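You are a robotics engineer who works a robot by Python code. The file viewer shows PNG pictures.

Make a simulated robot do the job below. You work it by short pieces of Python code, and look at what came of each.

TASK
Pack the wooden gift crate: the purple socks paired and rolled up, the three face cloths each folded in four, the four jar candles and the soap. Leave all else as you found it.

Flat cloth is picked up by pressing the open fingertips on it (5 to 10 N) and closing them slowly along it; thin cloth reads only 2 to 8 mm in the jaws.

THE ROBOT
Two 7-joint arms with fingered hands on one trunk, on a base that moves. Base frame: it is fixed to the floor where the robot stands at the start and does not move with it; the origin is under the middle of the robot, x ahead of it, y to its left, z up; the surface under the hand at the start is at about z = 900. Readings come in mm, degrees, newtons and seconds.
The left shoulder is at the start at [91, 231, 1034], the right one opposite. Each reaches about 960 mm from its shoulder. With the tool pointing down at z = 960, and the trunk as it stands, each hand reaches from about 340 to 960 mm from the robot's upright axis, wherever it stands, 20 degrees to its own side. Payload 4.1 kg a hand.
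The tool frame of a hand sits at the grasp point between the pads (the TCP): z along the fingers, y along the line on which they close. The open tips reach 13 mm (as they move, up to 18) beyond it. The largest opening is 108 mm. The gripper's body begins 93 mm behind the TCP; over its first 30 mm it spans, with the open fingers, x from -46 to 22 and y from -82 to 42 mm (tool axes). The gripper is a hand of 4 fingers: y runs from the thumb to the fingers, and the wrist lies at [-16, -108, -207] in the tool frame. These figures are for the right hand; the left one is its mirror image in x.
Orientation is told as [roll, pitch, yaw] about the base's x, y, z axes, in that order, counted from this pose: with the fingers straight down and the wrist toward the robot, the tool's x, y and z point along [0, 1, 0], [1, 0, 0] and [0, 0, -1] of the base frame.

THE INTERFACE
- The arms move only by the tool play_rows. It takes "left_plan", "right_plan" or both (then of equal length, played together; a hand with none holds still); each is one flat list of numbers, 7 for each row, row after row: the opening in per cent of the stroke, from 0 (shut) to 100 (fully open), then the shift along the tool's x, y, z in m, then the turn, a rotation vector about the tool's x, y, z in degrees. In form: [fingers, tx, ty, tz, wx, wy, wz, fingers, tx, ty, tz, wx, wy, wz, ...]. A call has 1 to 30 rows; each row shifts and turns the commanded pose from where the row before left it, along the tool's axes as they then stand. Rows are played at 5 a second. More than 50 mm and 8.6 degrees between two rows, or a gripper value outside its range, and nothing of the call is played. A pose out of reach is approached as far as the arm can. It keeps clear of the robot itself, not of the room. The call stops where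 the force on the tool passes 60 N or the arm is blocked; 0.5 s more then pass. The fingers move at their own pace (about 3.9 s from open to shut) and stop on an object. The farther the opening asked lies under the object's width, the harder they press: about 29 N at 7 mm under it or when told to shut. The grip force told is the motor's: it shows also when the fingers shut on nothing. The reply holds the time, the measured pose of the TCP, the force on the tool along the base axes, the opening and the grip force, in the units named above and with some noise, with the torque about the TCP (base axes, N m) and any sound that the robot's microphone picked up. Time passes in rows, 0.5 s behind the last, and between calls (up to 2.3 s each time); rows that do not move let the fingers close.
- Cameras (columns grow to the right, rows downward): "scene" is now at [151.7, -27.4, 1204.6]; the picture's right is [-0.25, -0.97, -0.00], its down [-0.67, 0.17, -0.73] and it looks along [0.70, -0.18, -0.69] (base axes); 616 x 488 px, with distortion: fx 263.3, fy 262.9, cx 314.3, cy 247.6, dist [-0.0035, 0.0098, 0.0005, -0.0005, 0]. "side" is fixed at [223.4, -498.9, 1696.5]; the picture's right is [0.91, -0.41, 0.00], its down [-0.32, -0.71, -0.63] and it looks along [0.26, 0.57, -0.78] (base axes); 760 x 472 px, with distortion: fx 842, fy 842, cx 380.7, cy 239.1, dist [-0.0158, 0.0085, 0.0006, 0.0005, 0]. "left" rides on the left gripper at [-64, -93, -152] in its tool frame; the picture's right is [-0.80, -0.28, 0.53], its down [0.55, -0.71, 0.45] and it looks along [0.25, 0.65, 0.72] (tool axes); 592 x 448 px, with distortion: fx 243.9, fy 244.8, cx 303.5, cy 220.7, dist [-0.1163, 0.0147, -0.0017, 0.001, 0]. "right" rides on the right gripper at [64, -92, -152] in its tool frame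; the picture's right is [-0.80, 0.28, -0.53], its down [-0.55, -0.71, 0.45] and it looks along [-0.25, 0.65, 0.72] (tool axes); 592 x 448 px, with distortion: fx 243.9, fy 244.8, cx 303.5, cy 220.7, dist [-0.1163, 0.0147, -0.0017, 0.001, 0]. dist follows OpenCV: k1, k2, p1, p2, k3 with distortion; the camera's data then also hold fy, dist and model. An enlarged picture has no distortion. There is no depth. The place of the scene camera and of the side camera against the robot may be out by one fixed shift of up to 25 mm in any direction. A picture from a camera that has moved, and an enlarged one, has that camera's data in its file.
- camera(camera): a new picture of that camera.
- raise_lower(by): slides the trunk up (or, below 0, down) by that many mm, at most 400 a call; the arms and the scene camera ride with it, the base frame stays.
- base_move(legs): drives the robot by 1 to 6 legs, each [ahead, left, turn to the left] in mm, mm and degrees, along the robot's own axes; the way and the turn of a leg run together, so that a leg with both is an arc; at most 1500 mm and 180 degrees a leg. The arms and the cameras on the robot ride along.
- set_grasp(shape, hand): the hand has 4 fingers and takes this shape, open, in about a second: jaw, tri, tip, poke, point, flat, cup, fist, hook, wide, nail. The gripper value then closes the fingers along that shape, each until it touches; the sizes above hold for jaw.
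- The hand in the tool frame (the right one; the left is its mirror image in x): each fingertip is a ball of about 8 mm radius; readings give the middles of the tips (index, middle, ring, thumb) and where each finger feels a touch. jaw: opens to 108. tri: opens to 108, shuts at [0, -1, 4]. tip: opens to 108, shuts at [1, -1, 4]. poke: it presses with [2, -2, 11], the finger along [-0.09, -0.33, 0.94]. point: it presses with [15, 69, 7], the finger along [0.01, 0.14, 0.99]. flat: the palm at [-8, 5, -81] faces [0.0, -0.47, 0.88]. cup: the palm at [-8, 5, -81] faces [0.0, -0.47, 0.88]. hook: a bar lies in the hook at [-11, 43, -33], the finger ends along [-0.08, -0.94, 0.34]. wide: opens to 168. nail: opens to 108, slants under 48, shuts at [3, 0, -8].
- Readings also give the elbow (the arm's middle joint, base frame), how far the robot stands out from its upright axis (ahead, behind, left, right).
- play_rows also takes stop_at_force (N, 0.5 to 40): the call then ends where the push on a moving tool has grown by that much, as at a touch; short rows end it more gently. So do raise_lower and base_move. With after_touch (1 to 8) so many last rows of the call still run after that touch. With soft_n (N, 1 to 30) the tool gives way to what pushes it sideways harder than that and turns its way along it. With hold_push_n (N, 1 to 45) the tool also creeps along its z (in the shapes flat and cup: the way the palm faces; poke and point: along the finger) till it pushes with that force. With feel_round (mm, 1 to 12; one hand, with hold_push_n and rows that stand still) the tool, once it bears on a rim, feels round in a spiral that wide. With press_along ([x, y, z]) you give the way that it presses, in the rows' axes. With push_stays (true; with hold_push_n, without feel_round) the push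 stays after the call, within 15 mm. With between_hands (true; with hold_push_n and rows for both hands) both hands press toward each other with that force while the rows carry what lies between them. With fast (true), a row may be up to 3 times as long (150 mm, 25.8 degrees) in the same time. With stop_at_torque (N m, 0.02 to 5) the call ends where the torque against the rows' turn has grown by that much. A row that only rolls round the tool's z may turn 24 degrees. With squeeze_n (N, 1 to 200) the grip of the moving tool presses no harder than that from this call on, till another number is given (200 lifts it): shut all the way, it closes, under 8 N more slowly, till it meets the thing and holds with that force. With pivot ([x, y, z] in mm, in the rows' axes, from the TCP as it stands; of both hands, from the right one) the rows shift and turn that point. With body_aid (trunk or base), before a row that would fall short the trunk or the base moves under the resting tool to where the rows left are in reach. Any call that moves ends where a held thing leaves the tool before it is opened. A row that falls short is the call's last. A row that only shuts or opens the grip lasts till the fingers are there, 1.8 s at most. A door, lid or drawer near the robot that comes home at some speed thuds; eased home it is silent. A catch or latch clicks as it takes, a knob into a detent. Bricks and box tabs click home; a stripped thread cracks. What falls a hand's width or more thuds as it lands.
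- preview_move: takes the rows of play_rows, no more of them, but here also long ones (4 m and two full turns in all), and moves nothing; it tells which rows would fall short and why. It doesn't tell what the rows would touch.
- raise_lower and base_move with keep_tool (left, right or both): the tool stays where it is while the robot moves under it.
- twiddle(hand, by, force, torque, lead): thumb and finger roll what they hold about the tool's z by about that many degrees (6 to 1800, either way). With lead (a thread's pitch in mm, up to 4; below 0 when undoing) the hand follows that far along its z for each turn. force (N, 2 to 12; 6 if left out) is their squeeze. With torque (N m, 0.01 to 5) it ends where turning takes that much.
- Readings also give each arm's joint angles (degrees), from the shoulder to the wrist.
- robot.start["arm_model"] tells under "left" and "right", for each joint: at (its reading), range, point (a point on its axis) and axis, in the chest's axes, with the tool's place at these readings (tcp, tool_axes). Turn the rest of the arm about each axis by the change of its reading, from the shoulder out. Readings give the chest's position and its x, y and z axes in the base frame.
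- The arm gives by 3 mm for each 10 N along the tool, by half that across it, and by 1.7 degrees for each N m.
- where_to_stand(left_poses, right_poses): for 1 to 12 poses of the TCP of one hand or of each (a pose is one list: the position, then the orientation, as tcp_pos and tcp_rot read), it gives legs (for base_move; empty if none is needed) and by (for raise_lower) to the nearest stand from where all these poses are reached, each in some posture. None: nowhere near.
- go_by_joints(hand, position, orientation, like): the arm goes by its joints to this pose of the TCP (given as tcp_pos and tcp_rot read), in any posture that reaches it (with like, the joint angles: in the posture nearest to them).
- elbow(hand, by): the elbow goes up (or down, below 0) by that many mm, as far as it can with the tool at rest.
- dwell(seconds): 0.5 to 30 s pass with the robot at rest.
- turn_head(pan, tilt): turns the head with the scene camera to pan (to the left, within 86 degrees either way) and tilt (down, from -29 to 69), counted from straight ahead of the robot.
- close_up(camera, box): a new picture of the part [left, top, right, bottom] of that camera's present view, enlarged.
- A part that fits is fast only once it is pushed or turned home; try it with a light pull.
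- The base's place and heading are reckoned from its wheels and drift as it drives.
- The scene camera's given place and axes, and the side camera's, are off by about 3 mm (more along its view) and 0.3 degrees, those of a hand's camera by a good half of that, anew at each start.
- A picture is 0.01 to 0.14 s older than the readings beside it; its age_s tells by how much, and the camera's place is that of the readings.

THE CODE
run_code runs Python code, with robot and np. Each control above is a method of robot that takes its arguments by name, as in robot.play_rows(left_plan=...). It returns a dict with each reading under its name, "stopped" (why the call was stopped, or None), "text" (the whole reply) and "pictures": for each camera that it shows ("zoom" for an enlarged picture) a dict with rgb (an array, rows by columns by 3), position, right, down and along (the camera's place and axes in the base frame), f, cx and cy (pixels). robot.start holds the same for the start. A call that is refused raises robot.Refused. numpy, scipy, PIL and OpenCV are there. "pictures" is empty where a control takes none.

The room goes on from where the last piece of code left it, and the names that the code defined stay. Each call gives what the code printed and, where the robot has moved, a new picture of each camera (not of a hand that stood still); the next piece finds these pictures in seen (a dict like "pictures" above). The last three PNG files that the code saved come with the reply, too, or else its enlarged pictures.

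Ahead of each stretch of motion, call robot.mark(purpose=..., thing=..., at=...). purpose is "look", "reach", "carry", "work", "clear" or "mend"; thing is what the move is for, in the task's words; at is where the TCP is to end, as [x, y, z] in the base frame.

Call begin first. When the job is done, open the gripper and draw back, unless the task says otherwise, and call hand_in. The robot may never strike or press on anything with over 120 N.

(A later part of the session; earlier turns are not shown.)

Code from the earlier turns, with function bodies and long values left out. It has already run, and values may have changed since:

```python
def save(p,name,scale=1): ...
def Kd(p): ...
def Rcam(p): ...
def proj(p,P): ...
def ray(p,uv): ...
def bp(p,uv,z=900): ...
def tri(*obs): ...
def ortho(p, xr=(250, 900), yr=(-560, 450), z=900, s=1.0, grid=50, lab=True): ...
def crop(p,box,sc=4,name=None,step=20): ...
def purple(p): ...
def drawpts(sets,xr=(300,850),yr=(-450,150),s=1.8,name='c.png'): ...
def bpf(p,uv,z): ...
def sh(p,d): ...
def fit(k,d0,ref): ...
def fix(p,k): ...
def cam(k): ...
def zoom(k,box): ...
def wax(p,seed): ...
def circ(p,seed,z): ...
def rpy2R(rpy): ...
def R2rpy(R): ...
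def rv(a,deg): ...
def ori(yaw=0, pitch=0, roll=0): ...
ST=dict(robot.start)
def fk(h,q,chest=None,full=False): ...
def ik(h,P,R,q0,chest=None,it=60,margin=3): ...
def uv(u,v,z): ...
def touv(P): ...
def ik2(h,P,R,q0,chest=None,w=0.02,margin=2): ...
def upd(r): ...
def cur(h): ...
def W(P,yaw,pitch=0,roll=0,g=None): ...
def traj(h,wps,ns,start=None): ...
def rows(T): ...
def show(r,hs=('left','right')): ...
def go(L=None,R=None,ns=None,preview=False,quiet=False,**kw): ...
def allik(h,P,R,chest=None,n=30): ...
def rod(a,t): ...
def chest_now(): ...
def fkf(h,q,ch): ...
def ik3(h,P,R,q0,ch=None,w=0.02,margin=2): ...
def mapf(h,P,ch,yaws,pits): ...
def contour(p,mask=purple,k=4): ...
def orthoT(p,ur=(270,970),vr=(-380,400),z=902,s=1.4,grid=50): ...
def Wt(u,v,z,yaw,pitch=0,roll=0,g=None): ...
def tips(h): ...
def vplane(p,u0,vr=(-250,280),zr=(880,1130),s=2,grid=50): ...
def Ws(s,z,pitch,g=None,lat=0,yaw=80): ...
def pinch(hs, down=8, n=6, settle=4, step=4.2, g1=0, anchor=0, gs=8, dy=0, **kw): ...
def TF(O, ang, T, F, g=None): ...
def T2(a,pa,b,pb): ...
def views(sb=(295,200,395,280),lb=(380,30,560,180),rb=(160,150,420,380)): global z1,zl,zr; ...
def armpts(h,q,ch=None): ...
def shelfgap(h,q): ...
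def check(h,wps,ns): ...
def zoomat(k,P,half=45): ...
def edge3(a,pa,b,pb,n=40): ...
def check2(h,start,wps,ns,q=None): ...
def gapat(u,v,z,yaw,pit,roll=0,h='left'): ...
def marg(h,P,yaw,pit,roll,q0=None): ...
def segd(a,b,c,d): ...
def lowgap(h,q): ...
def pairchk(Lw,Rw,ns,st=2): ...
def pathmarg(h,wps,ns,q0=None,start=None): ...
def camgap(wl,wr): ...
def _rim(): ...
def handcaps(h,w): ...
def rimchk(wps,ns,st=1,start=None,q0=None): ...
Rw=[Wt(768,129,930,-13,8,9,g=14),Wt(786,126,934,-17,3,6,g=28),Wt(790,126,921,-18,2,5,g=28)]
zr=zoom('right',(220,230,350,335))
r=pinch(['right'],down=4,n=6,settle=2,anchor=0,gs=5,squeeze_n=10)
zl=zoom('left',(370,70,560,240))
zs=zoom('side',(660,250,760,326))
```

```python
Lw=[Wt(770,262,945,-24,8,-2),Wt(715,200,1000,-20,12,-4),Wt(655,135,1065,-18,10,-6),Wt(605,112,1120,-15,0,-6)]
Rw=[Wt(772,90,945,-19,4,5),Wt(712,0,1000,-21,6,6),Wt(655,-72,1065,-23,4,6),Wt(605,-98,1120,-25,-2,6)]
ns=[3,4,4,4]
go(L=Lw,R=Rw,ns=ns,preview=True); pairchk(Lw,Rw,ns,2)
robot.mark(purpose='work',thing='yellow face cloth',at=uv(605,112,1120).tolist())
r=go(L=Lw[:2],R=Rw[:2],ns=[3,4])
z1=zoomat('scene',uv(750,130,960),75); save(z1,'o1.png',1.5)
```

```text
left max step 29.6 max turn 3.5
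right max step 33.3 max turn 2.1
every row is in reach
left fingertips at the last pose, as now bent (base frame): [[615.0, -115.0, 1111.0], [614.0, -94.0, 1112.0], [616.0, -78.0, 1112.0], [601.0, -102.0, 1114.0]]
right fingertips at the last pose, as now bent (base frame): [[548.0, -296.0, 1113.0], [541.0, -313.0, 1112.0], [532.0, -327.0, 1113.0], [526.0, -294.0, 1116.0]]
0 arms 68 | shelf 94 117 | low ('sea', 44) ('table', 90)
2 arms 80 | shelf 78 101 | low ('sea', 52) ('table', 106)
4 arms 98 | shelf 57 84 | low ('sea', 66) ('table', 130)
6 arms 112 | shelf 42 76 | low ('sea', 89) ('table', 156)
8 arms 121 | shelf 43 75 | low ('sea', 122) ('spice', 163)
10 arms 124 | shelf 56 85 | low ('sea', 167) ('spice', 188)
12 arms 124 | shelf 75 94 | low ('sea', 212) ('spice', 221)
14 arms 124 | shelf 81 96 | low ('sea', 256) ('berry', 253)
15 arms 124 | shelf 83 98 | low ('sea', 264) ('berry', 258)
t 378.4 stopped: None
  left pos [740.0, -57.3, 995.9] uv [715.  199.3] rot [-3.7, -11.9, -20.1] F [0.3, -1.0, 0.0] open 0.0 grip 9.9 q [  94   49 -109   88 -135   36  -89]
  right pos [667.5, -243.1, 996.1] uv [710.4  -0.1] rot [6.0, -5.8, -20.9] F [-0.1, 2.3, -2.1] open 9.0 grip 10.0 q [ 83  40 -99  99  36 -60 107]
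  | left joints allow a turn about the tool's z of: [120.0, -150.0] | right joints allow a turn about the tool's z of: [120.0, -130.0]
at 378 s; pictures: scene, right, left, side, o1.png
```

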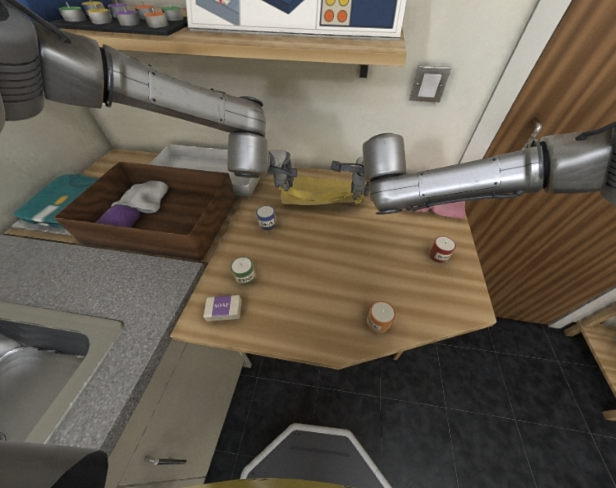

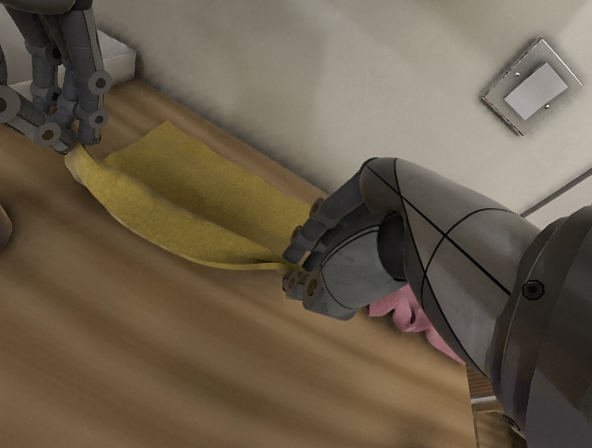

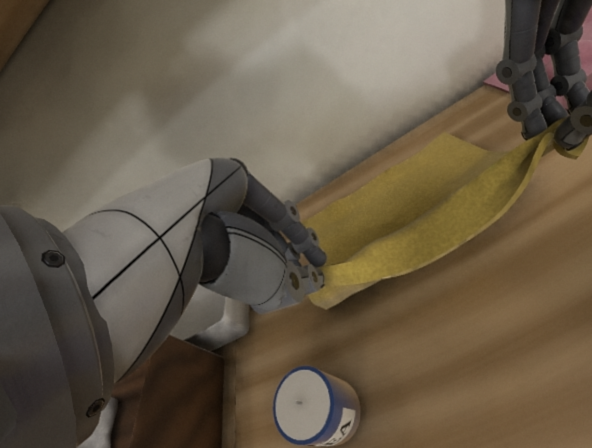

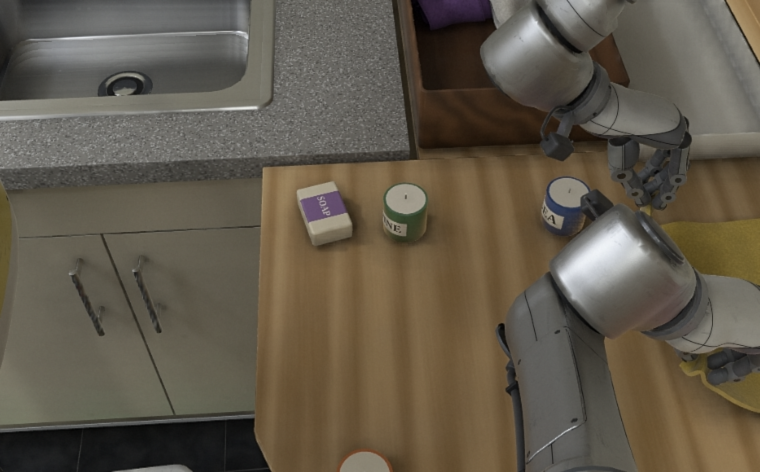

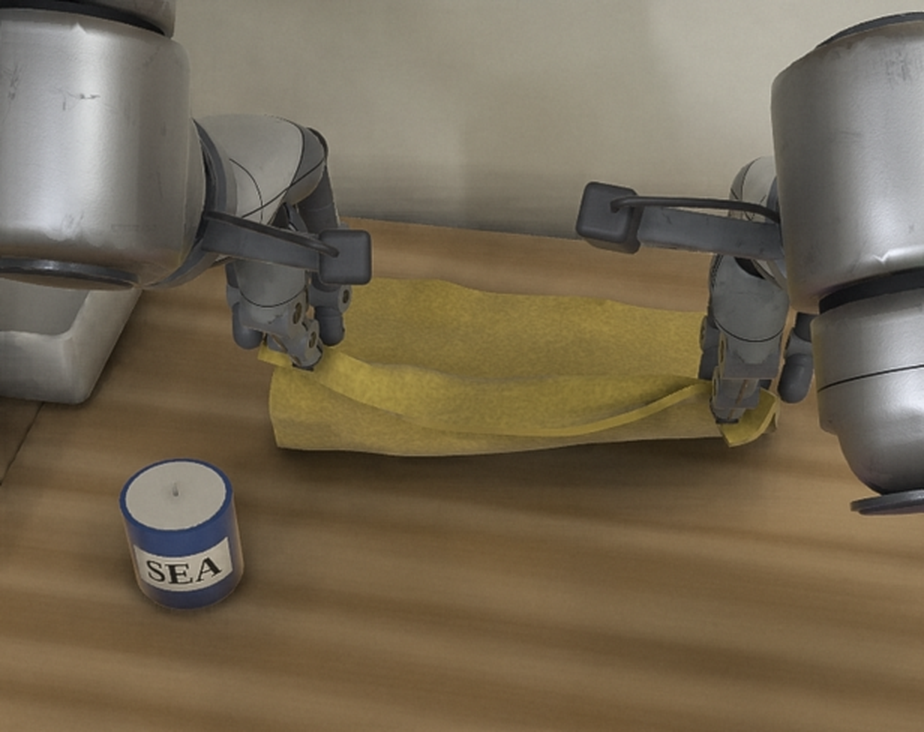

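```python
Lw=[Wt(675,140,1020,-19,10,-5),Wt(600,117,1045,-16,0,-6),Wt(505,115,1020,-10,-14,-6)]
Rw=[Wt(672,-64,1015,-22,6,6),Wt(600,-90,1040,-24,-3,6),Wt(505,-93,1015,-26,-14,6)]
ns=[3,4,5]
go(L=Lw,R=Rw,ns=ns,preview=True); pairchk(Lw,Rw,ns,3)
r=go(L=Lw,R=Rw,ns=ns)
z1=zoomat('scene',uv(570,15,950),100); save(z1,'o1.png',1.5)
```

```text
left max step 32.6 max turn 4.0
right max step 33.6 max turn 3.0
every row is in reach
left fingertips at the last pose, as now bent (base frame): [[522.0, -76.0, 1013.0], [519.0, -55.0, 1015.0], [520.0, -38.0, 1015.0], [509.0, -66.0, 1019.0]]
right fingertips at the last pose, as now bent (base frame): [[456.0, -256.0, 1009.0], [447.0, -273.0, 1007.0], [437.0, -287.0, 1010.0], [435.0, -255.0, 1014.0]]
0 arms 116 | shelf 43 79 | low ('sea', 100) ('spice', 155)
3 arms 121 | shelf 55 103 | low ('sea', 143) ('spice', 154)
6 arms 122 | shelf 74 122 | low ('sea', 186) ('spice', 185)
9 arms 124 | shelf 99 155 | low ('pine', 188) ('spice', 183)
12 arms 126 | shelf 120 183 | low ('pine', 170) ('spice', 155)
t 382.1 stopped: None
  left pos [514.8, -64.8, 1019.7] uv [505.9 115.2] rot [-6.0, 14.0, -10.0] F [0.2, -2.3, -0.4] open 0.0 grip 10.3 q [ 102   50 -106  111 -107   55  -81]
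  right pos [442.7, -260.5, 1014.3] uv [505.1 -93.4] rot [6.2, 13.9, -25.8] F [0.8, 2.5, -1.2] open 4.9 grip 10.1 q [  85   60 -100  135   51  -69  115]
  | left joints allow a turn about the tool's z of: [40.0, -360.0] | right joints allow a turn about the tool's z of: [130.0, -60.0]
at 382 s; pictures: scene, right, left, side, o1.png
```

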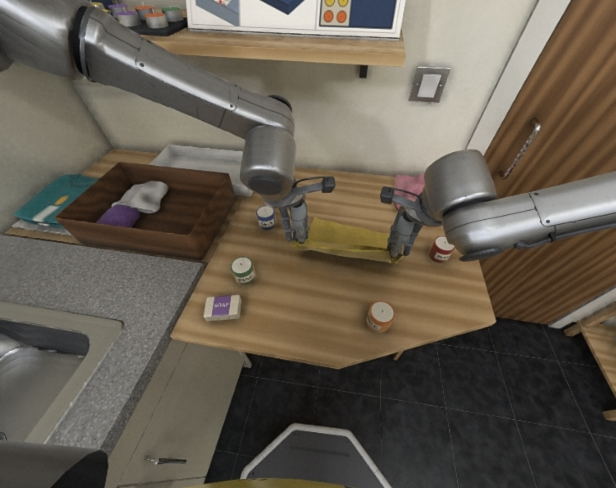

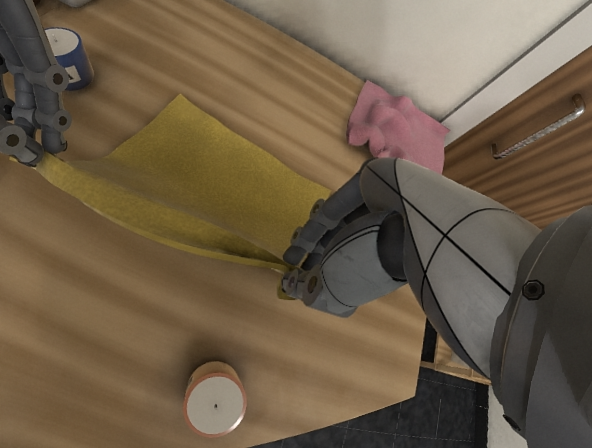

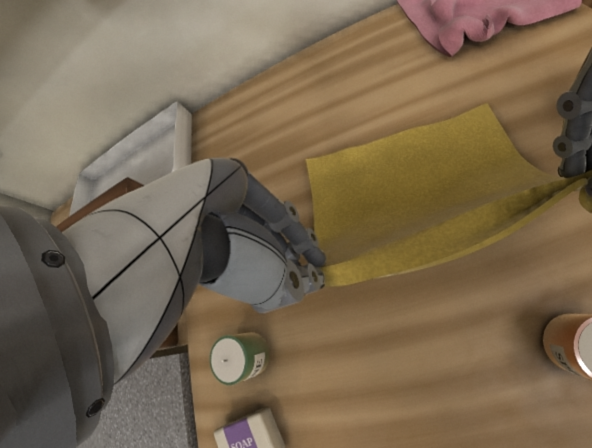

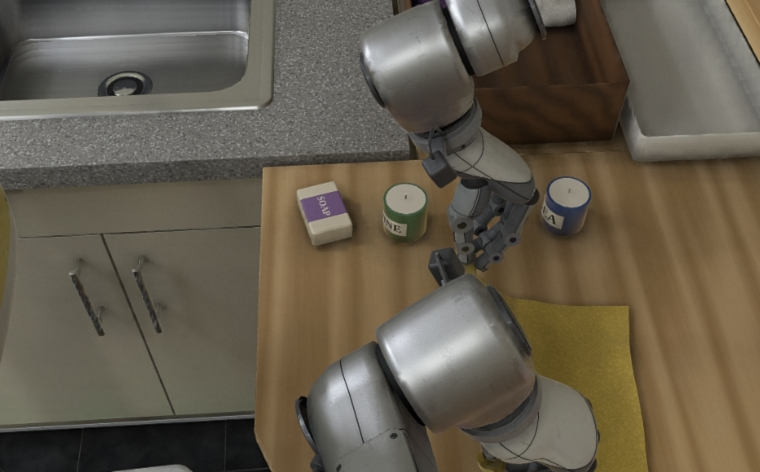

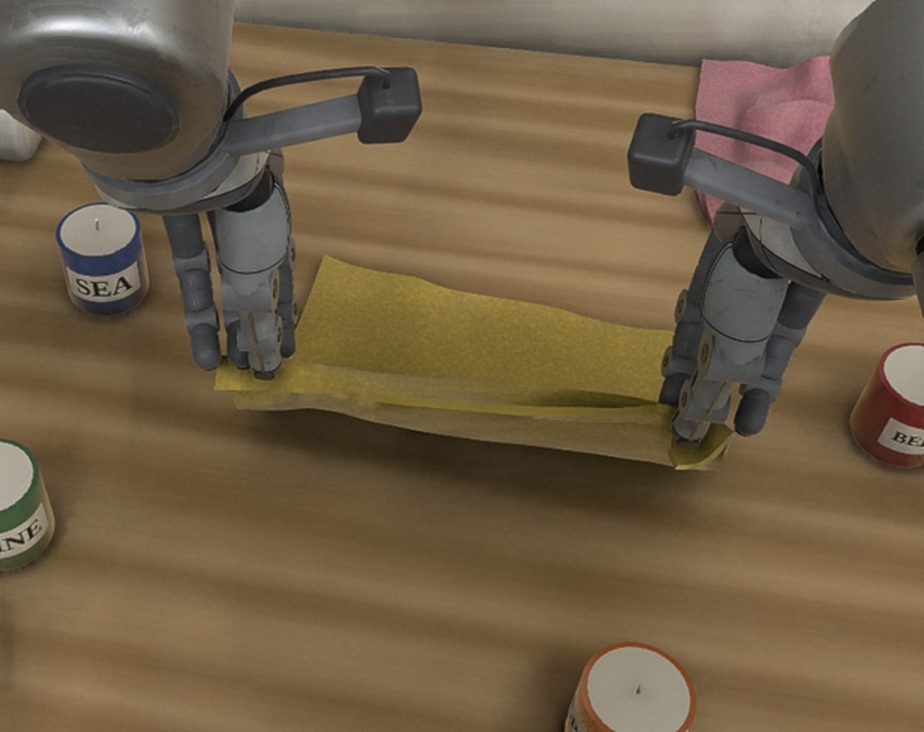

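```python
s=cam('scene'); d=cam('side'); l=cam('left'); r_=cam('right')
print('far-left',T2(d,(629,307),l,(306,159)),T2(d,(629,307),r_,(181,94)))
print('far-right',touv(bp(l,(488,104),904)))
print('left edge',touv(bp(d,(560,304),904)),touv(bp(l,(314,225),904)))
print('right edge',touv(bp(l,(520,153),904)))
za=zoom('right',(0,110,110,200)); save(za,'o1.png',1.4)
zb=zoom('left',(520,140,592,230)); save(zb,'o2.png',1.4)
zc=zoom('scene',(285,228,410,272)); save(zc,'o3.png',2)
print(tips('left'),tips('right'))
```

```text
far-left ([690.7, 112.0, 908.5], [0.1, 0.1]) ([690.6, 111.8, 908.8], [0.1, 0.1])
far-right [[ 660.1 -139.8  904. ]]
left edge [[616.9 124.6 904. ]] [[589.5 128.3 904. ]]
right edge [[ 580.2 -134.   904. ]]
[[ 517.3  107.8 1013.5]
 [ 507.3  125.2 1015.4]
 [ 502.   141.4 1016. ]
 [ 501.3  112.8 1018.4]] [[ 514.6  -85.7 1009.5]
 [ 513.  -102.8 1007.2]
 [ 506.2 -120.7 1009.7]
 [ 495.9  -91.4 1014.1]]
at 382 s; pictures: o1.png, o2.png, o3.png
```

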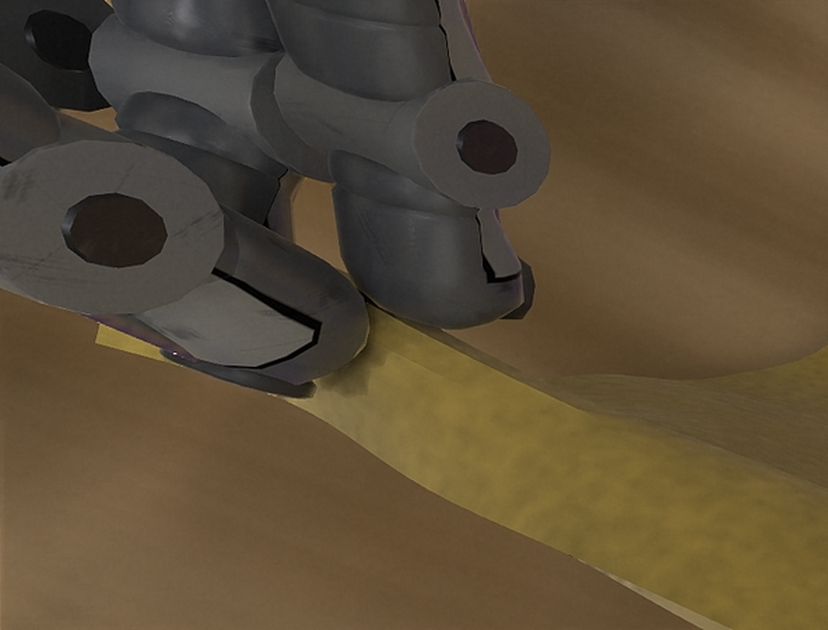

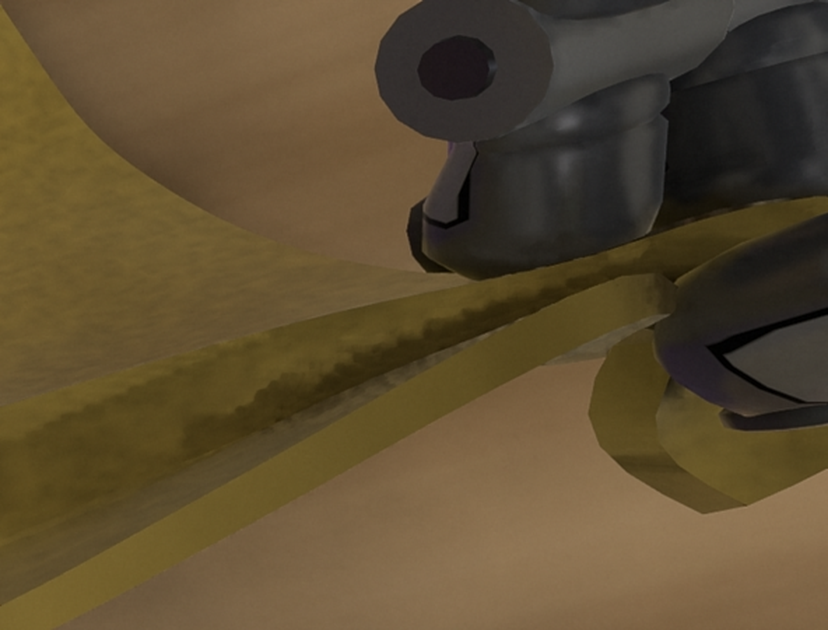

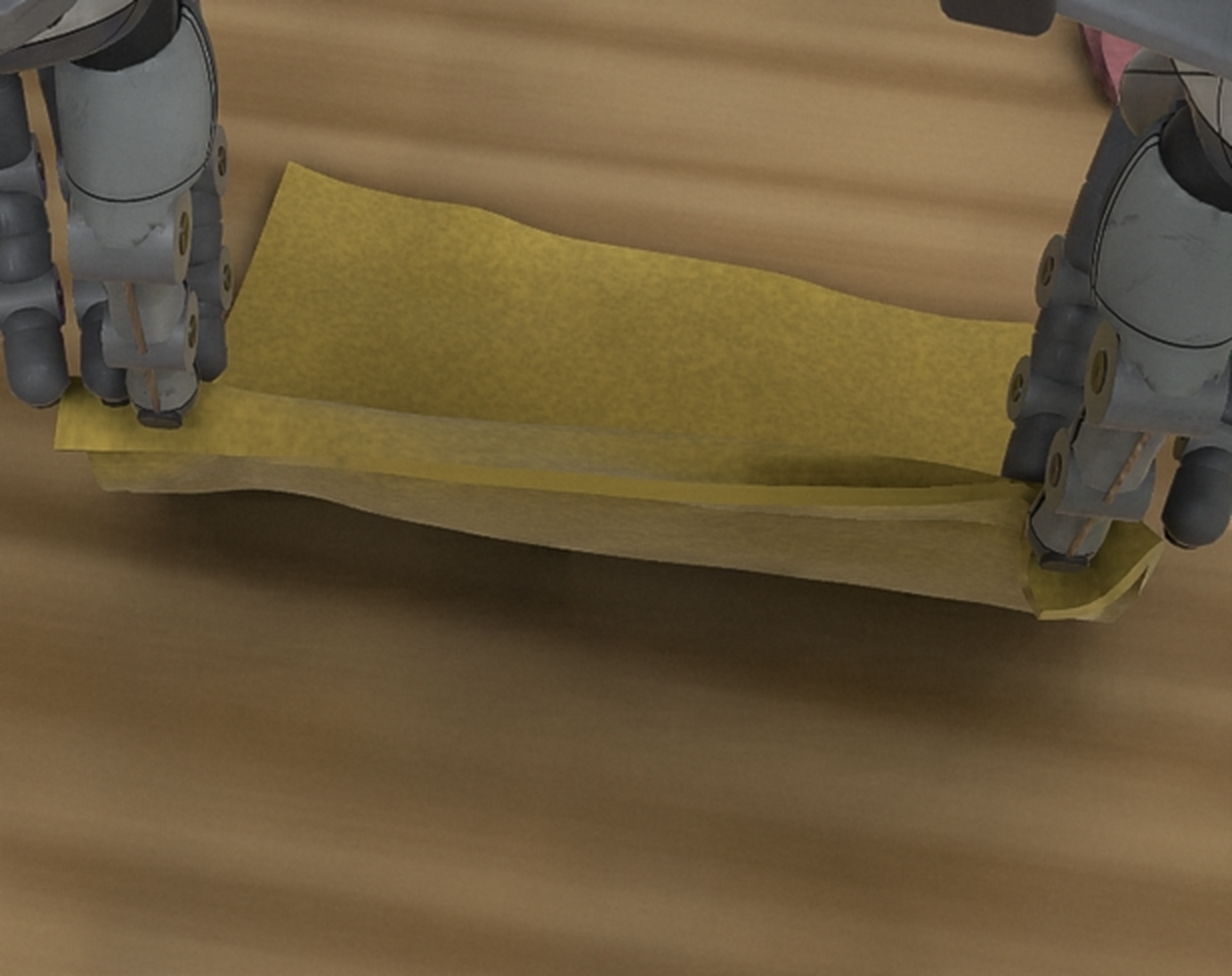

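```python
Lw=[Wt(572,107,1012,-17,-16,-5),Wt(636,98,976,-23,-24,-4),Wt(666,93,929,-26,-28,-3)]
Rw=[Wt(552,-101,1008,-27,-16,5),Wt(608,-110,974,-27,-24,4),Wt(635,-115,929,-27,-28,3)]
ns=[4,3,3]
go(L=Lw,R=Rw,ns=ns,preview=True); pairchk(Lw,Rw,ns,2)
robot.mark(purpose='work',thing='yellow face cloth',at=uv(666,93,929).tolist())
r=go(L=Lw,R=Rw,ns=ns)
z1=zoomat('scene',uv(615,-10,920),80); save(z1,'o1.png',1.6)
```

```text
left max step 27.4 max turn 4.0
right max step 24.9 max turn 3.3
every row is in reach
left fingertips at the last pose, as now bent (base frame): [[660.0, -151.0, 920.0], [663.0, -132.0, 925.0], [669.0, -116.0, 926.0], [652.0, -140.0, 929.0]]
right fingertips at the last pose, as now bent (base frame): [[568.0, -321.0, 921.0], [560.0, -336.0, 921.0], [549.0, -351.0, 926.0], [550.0, -320.0, 931.0]]
0 arms 127 | shelf 119 183 | low ('pine', 170) ('spice', 154)
2 arms 126 | shelf 93 167 | low ('pine', 174) ('spice', 160)
4 arms 125 | shelf 49 136 | low ('sea', 177) ('berry', 166)
6 arms 125 | shelf 20 100 | low ('sea', 151) ('berry', 139)
8 arms 122 | shelf 43 98 | low ('sea', 128) ('berry', 111)
10 arms 120 | shelf 65 114 | low ('sea', 114) ('berry', 92)
t 384.7 stopped: None
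  left pos [656.7, -140.0, 929.5] uv [665.  93.] rot [-2.8, 27.8, -25.9] F [0.8, -2.2, 0.7] open 0.0 grip 9.8 q [  84   29  -99   52  -77   58 -149]
  right pos [557.5, -325.6, 929.5] uv [ 635.2 -115.3] rot [3.2, 28.0, -27.1] F [0.7, 3.1, -1.9] open 2.7 grip 9.9 q [  82   47 -100   96   79  -57   82]
  | left joints allow a turn about the tool's z of: [10.0, -60.0] | right joints allow a turn about the tool's z of: [60.0, -110.0]
at 385 s; pictures: scene, right, left, side, o1.png
```

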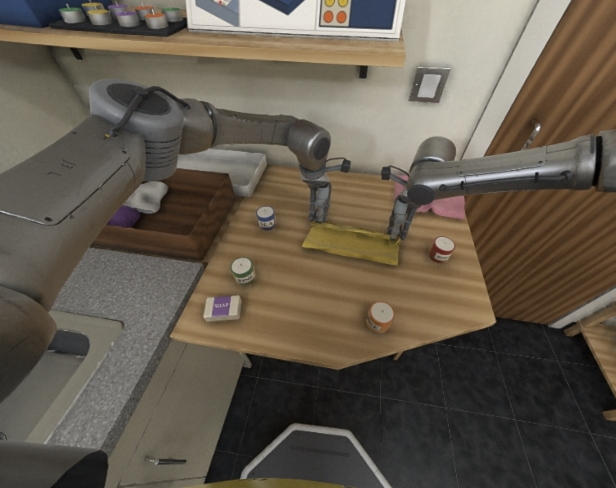

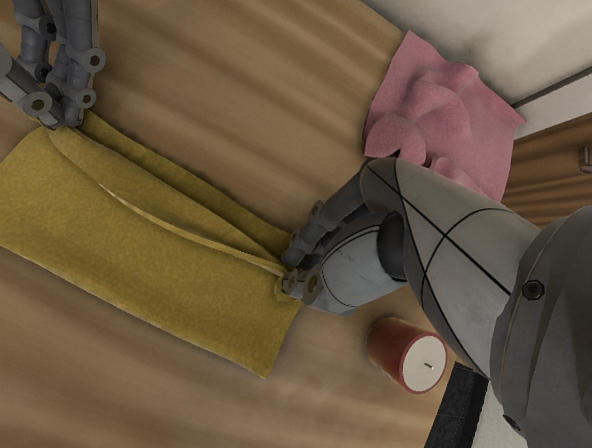

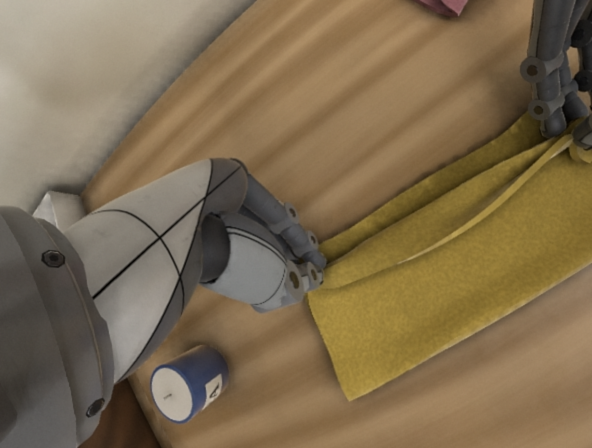

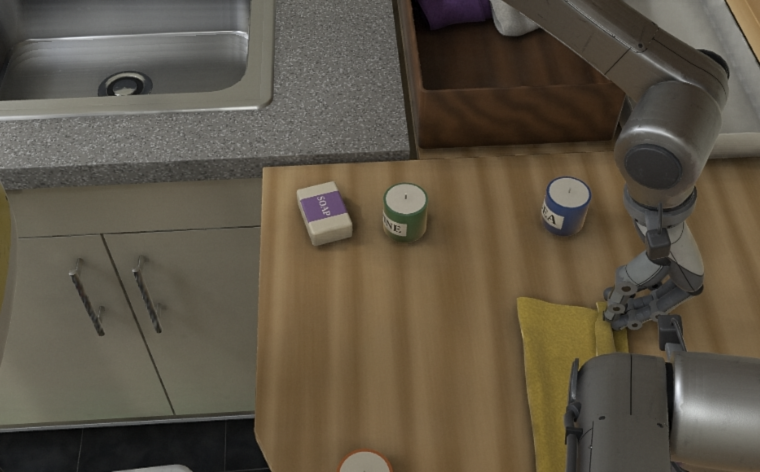

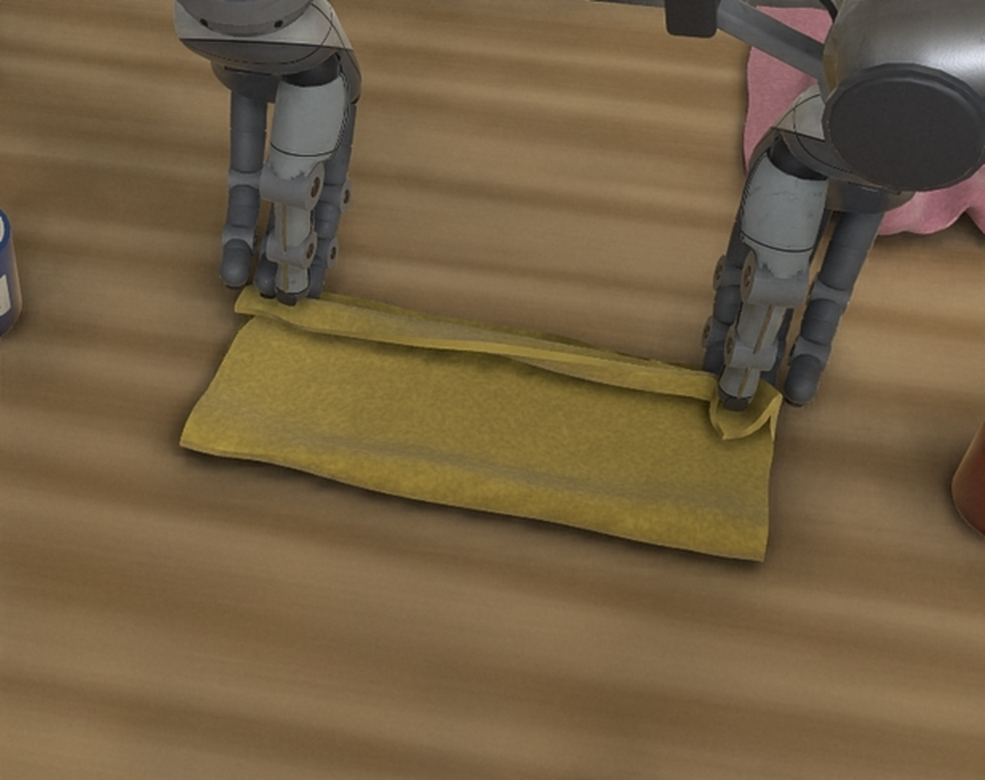

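```python
Lw=[Wt(668,93,933,-26,-24,-3,g=14),Wt(666,98,972,-24,-12,-3,g=28)]
Rw=[Wt(638,-115,933,-27,-24,3,g=14),Wt(634,-117,972,-20,-12,3,g=30)]
robot.mark(purpose='clear',thing='yellow face cloth',at=uv(666,98,972).tolist())
r=go(L=Lw,R=Rw,ns=[3,4])
z1=zoomat('scene',uv(615,-10,920),80); save(z1,'o1.png',1.6)
```

```text
t 387.2 stopped: None
  left pos [660.0, -136.1, 971.7] uv [666.7  97.8] rot [-2.9, 12.2, -24.0] F [1.0, -1.3, -0.7] open 28.3 grip 0.1 q [  93   38 -106   73  -92   45 -126]
  right pos [556.3, -326.8, 971.3] uv [ 634.5 -116.8] rot [2.7, 12.0, -19.7] F [-2.3, 2.0, -1.5] open 28.6 grip 0.1 q [  84   54 -101  110   55  -56   93]
  | left joints allow a turn about the tool's z of: [20.0, -100.0] | right joints allow a turn about the tool's z of: [90.0, -40.0]
at 387 s; pictures: scene, right, left, side, o1.png
```

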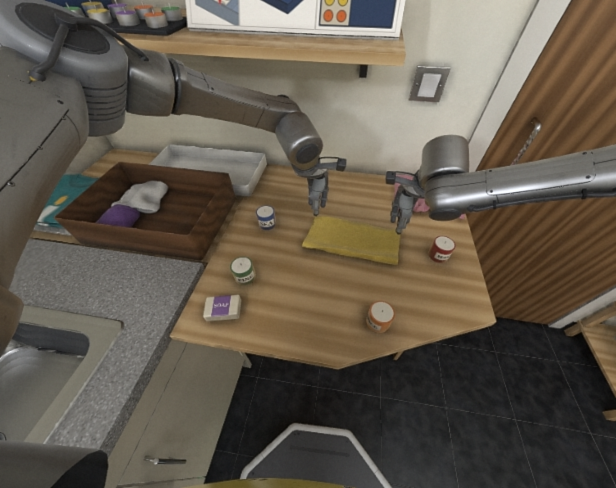

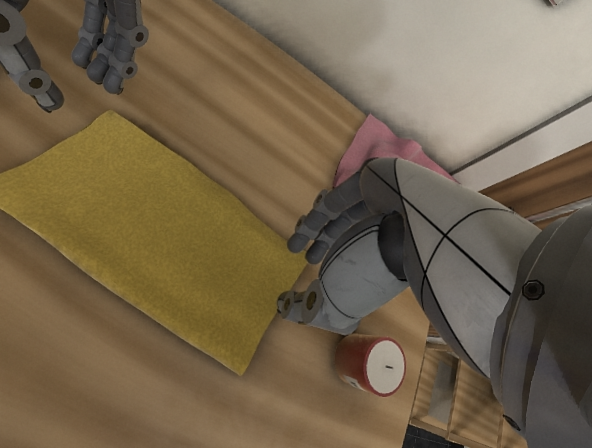

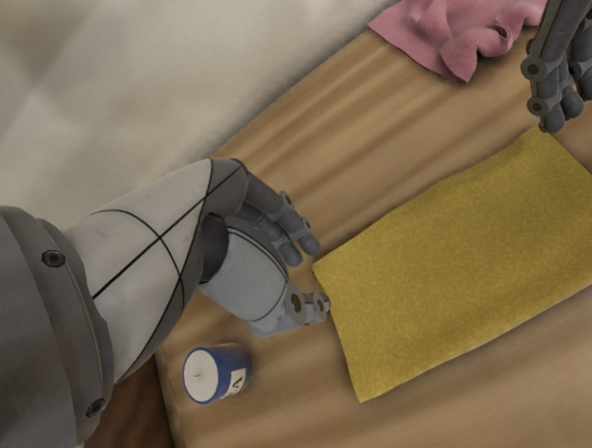

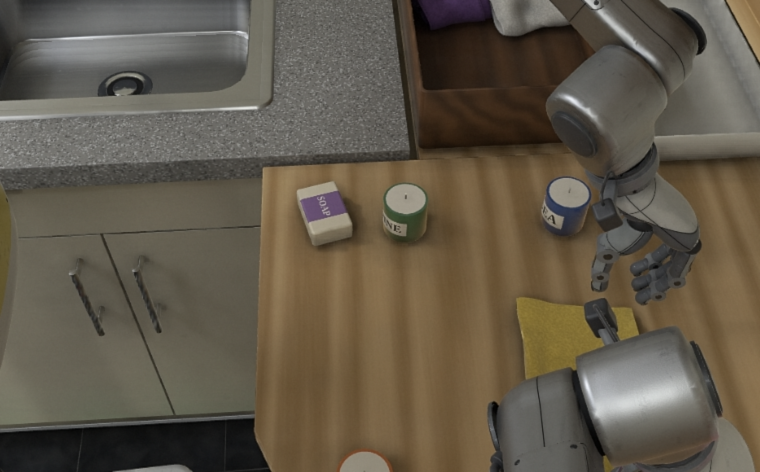

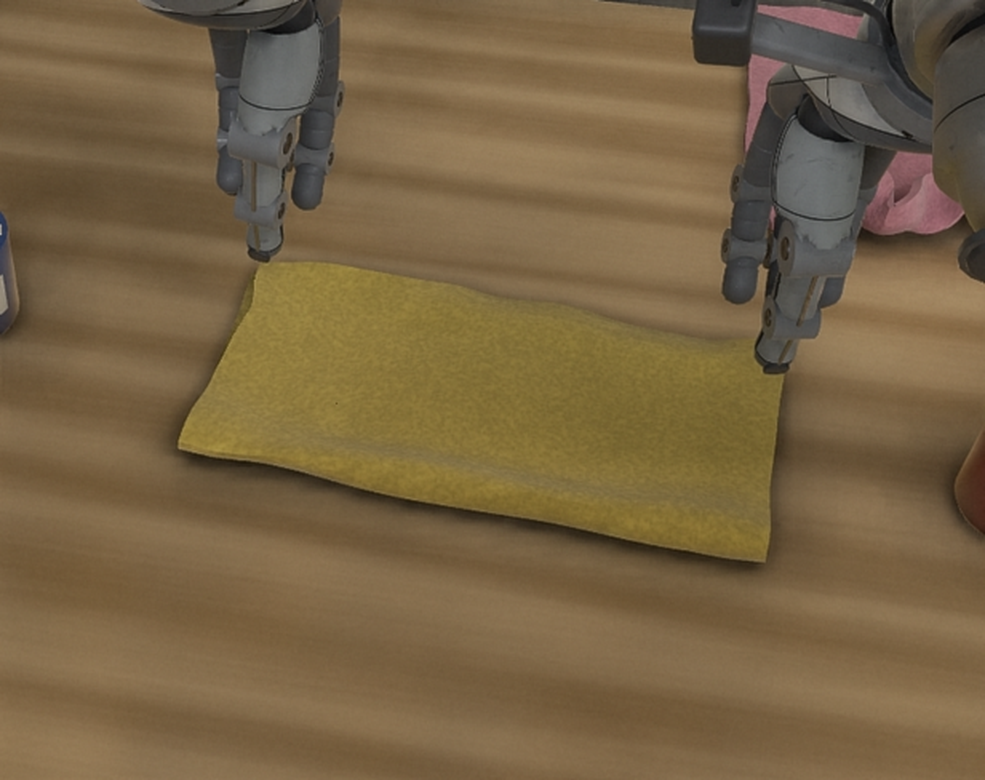

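```python
s=cam('scene'); d=cam('side'); l=cam('left'); r_=cam('right'); f=1.6
print('near-left',T2(z1,(178/f,446/f),d,(518,298)),'far-left',T2(d,(632,308),r_,(111,111)))
print('near-right',T2(z1,(767/f,558/f),r_,(243,376)),'far-right',touv(bp(l,(538,126),908)))
o=orthoT(z1,(510,730),(-170,160),910,2.6); save(o,'o1.png')
o=orthoT(l,(510,730),(-170,160),910,2.6); save(o,'o2.png')
zr=zoom('right',(200,240,340,390)); save(zr,'o3.png',1.4)
```

```text
near-left ([568.4, 128.6, 913.4], [1.2, 1.2]) far-left ([698.7, 118.2, 896.2], [0.1, 0.1])
near-right ([546.3, -128.3, 912.5], [0.8, 0.8]) far-right [[ 673.7 -145.6  908. ]]
at 387 s; pictures: o1.png, o2.png, o3.png
```

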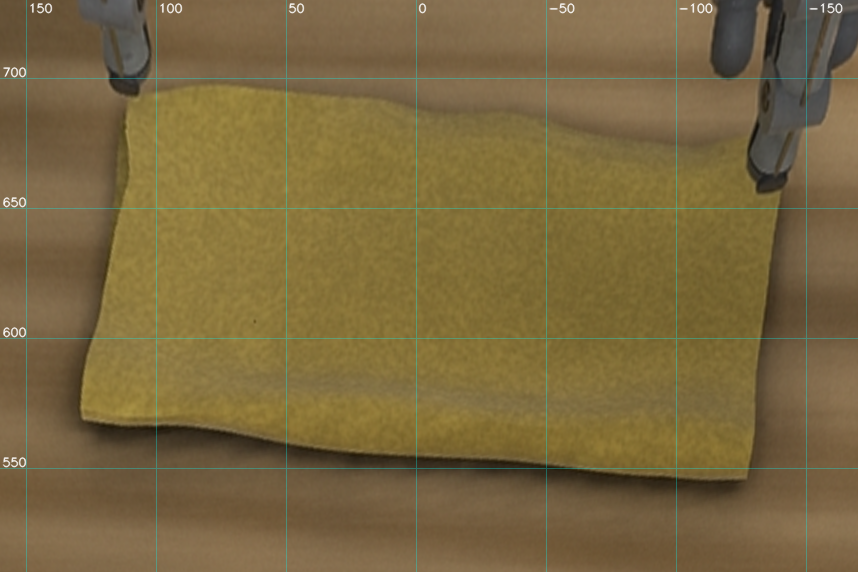

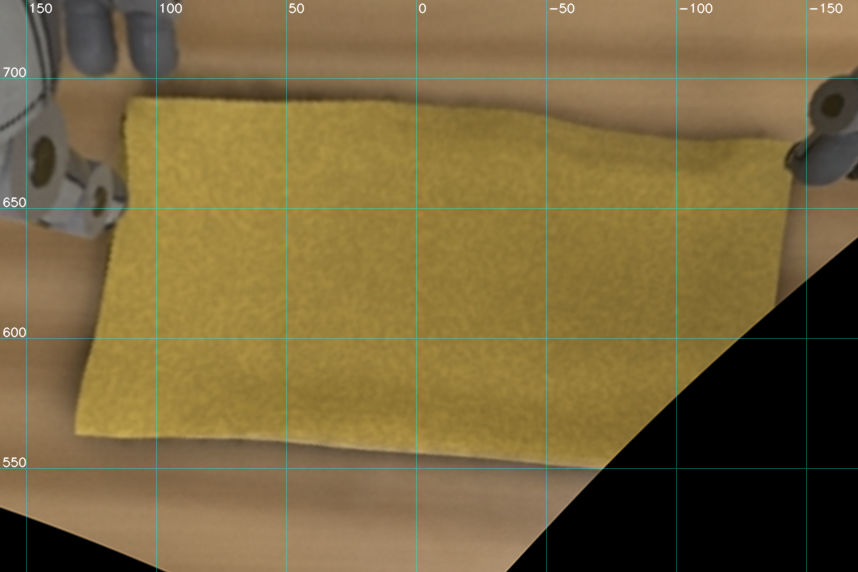

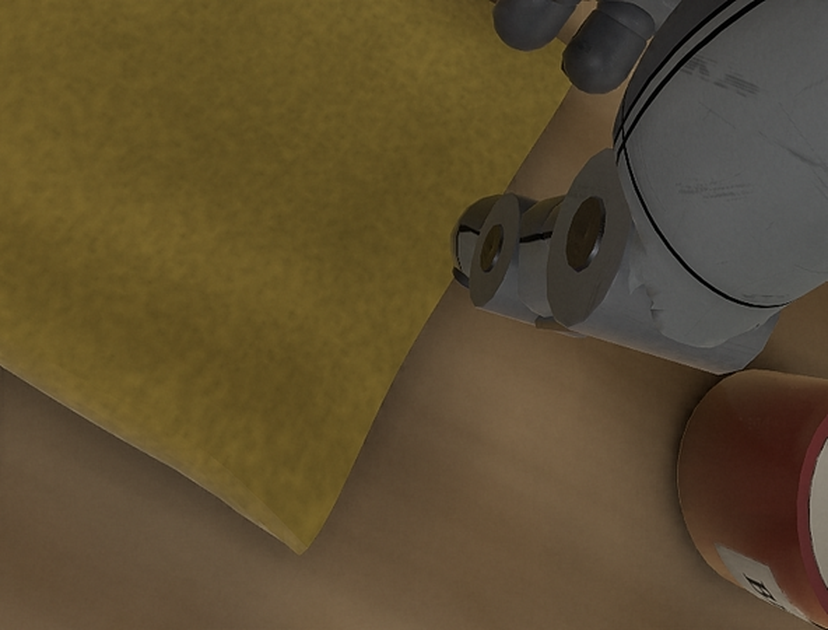

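```python
Lw=[Wt(630,180,1020,-18,-4,-5,g=45),Wt(580,300,1050,-10,0,-9,g=60),Wt(570,335,1055,-10,0,-10,g=70)]
Rw=[Wt(626,-112,972,15,-4,0,g=33),Wt(613,-115,955,58,6,-2,g=37),Wt(611,-117.5,921,65,9,-2,g=37)]
ns=[6,6,4]
go(L=Lw,R=Rw,ns=ns,preview=True); pairchk(Lw,Rw,ns,4)
W2=[Wt(612,-90,958,65,6,-5),Wt(616,-38,1001,65,-2,-10),Wt(620,15,1002,65,-14,-12),Wt(625,70,973,65,-27,-10),Wt(628,94,933,65,-34,-4)]
check2('right',Wt(611,-102,915,65,9,-2,0),W2,[4,4,3,4,4],q=[73,58,-92,105,122,-27,-55])
robot.mark(purpose='reach',thing='yellow face cloth',at=uv(611,-117,916).tolist())
r=go(L=Lw,R=Rw,ns=ns); print(tips('right'))
```

```text
left max step 25.7 max turn 2.3
right max step 11.5 max turn 8.8
every row is in reach
left fingertips at the last pose, as now bent (base frame): [[671.0, 107.0, 1051.0], [674.0, 126.0, 1048.0], [677.0, 143.0, 1049.0], [627.0, 125.0, 1051.0]]
right fingertips at the last pose, as now bent (base frame): [[536.0, -294.0, 919.0], [553.0, -301.0, 921.0], [568.0, -309.0, 926.0], [526.0, -341.0, 914.0]]
0 arms 127 | shelf 29 108 | low ('sea', 136) ('berry', 120)
4 arms 178 | shelf 24 126 | low ('sea', 138) ('berry', 117)
8 arms 281 | shelf 64 159 | low ('sea', 157) ('berry', 100)
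12 arms 327 | shelf 110 195 | low ('pine', 175) ('berry', 71)
16 arms 328 | shelf 124 200 | low ('pine', 187) ('berry', 32)
right gap [187, 179, 169, 143, 92, 55, 46, 50, 61, 79, 83] 
   margin [42, 44, 40, 36, 35, 38, 42, 42, 43, 36, 35]
Traceback (most recent call last):
  File "code168", line 8, in <module>
    r=go(L=Lw,R=Rw,ns=ns); print(tips('right'))
  File "code10", line 49, in go
    assert preview or kw.get('fast') or (ms<=50 and mr<=8.6),(h,ms,mr)
           ^^^^^^^^^^^^^^^^^^^^^^^^^^^^^^^^^^^^^^^^^^^^^^^^^
AssertionError: ('right', np.float64(11.460660605854558), np.float64(8.848794874495974))
at 387 s; pictures: scene, side
```

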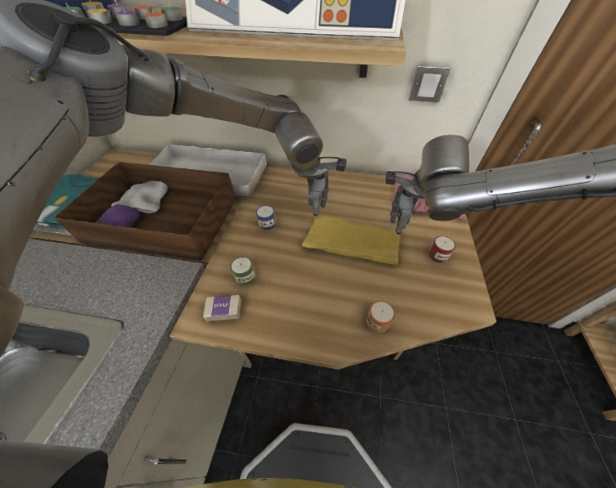

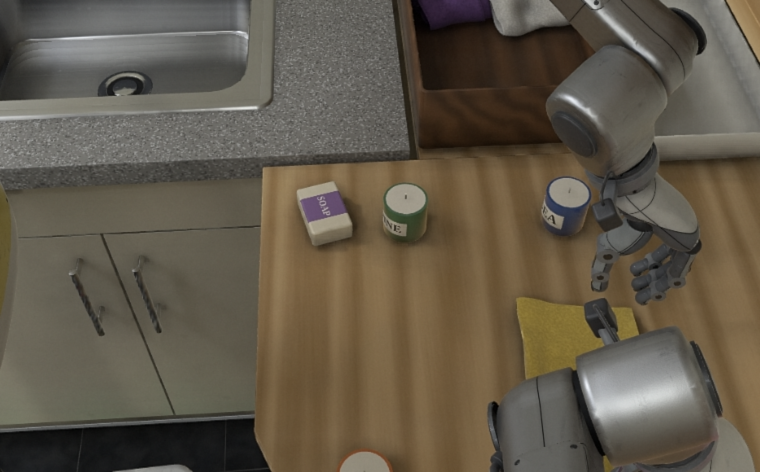

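```python
Lw[0]=Wt(610,180,1015,-18,-2,-5,g=45)
ns=[6,7,4]
r=go(L=Lw,R=Rw,ns=ns); print(tips('right'))
zr=zoom('right',(170,200,380,360)); save(zr,'o2.png',1.5)
z1=zoomat('scene',uv(610,-120,920),35); save(z1,'o1.png',1.4)
```

```text
t 391.1 stopped: None
  left pos [650.2, 121.6, 1053.5] uv [569.4 336.6] rot [-10.5, -0.1, -10.0] F [0.9, -2.6, -0.2] open 76.7 grip 0.2 q [ 101   79 -115  108 -114   34 -104]
  right pos [534.4, -318.4, 921.7] uv [ 611.1 -116.4] rot [-2.2, -9.1, 65.0] F [0.5, 1.5, -0.7] open 36.7 grip 0.1 q [  94   50 -139   96   46   25   31]
  | left joints allow a turn about the tool's z of: [10.0, -330.0] | right joints allow a turn about the tool's z of: [180.0, -360.0]
[[ 604.6  -88.1  920.4]
 [ 623.2  -90.   921.3]
 [ 640.6  -91.5  927. ]
 [ 610.6 -143.9  914. ]]
at 391 s; pictures: scene, right, left, side, o2.png, o1.png
```

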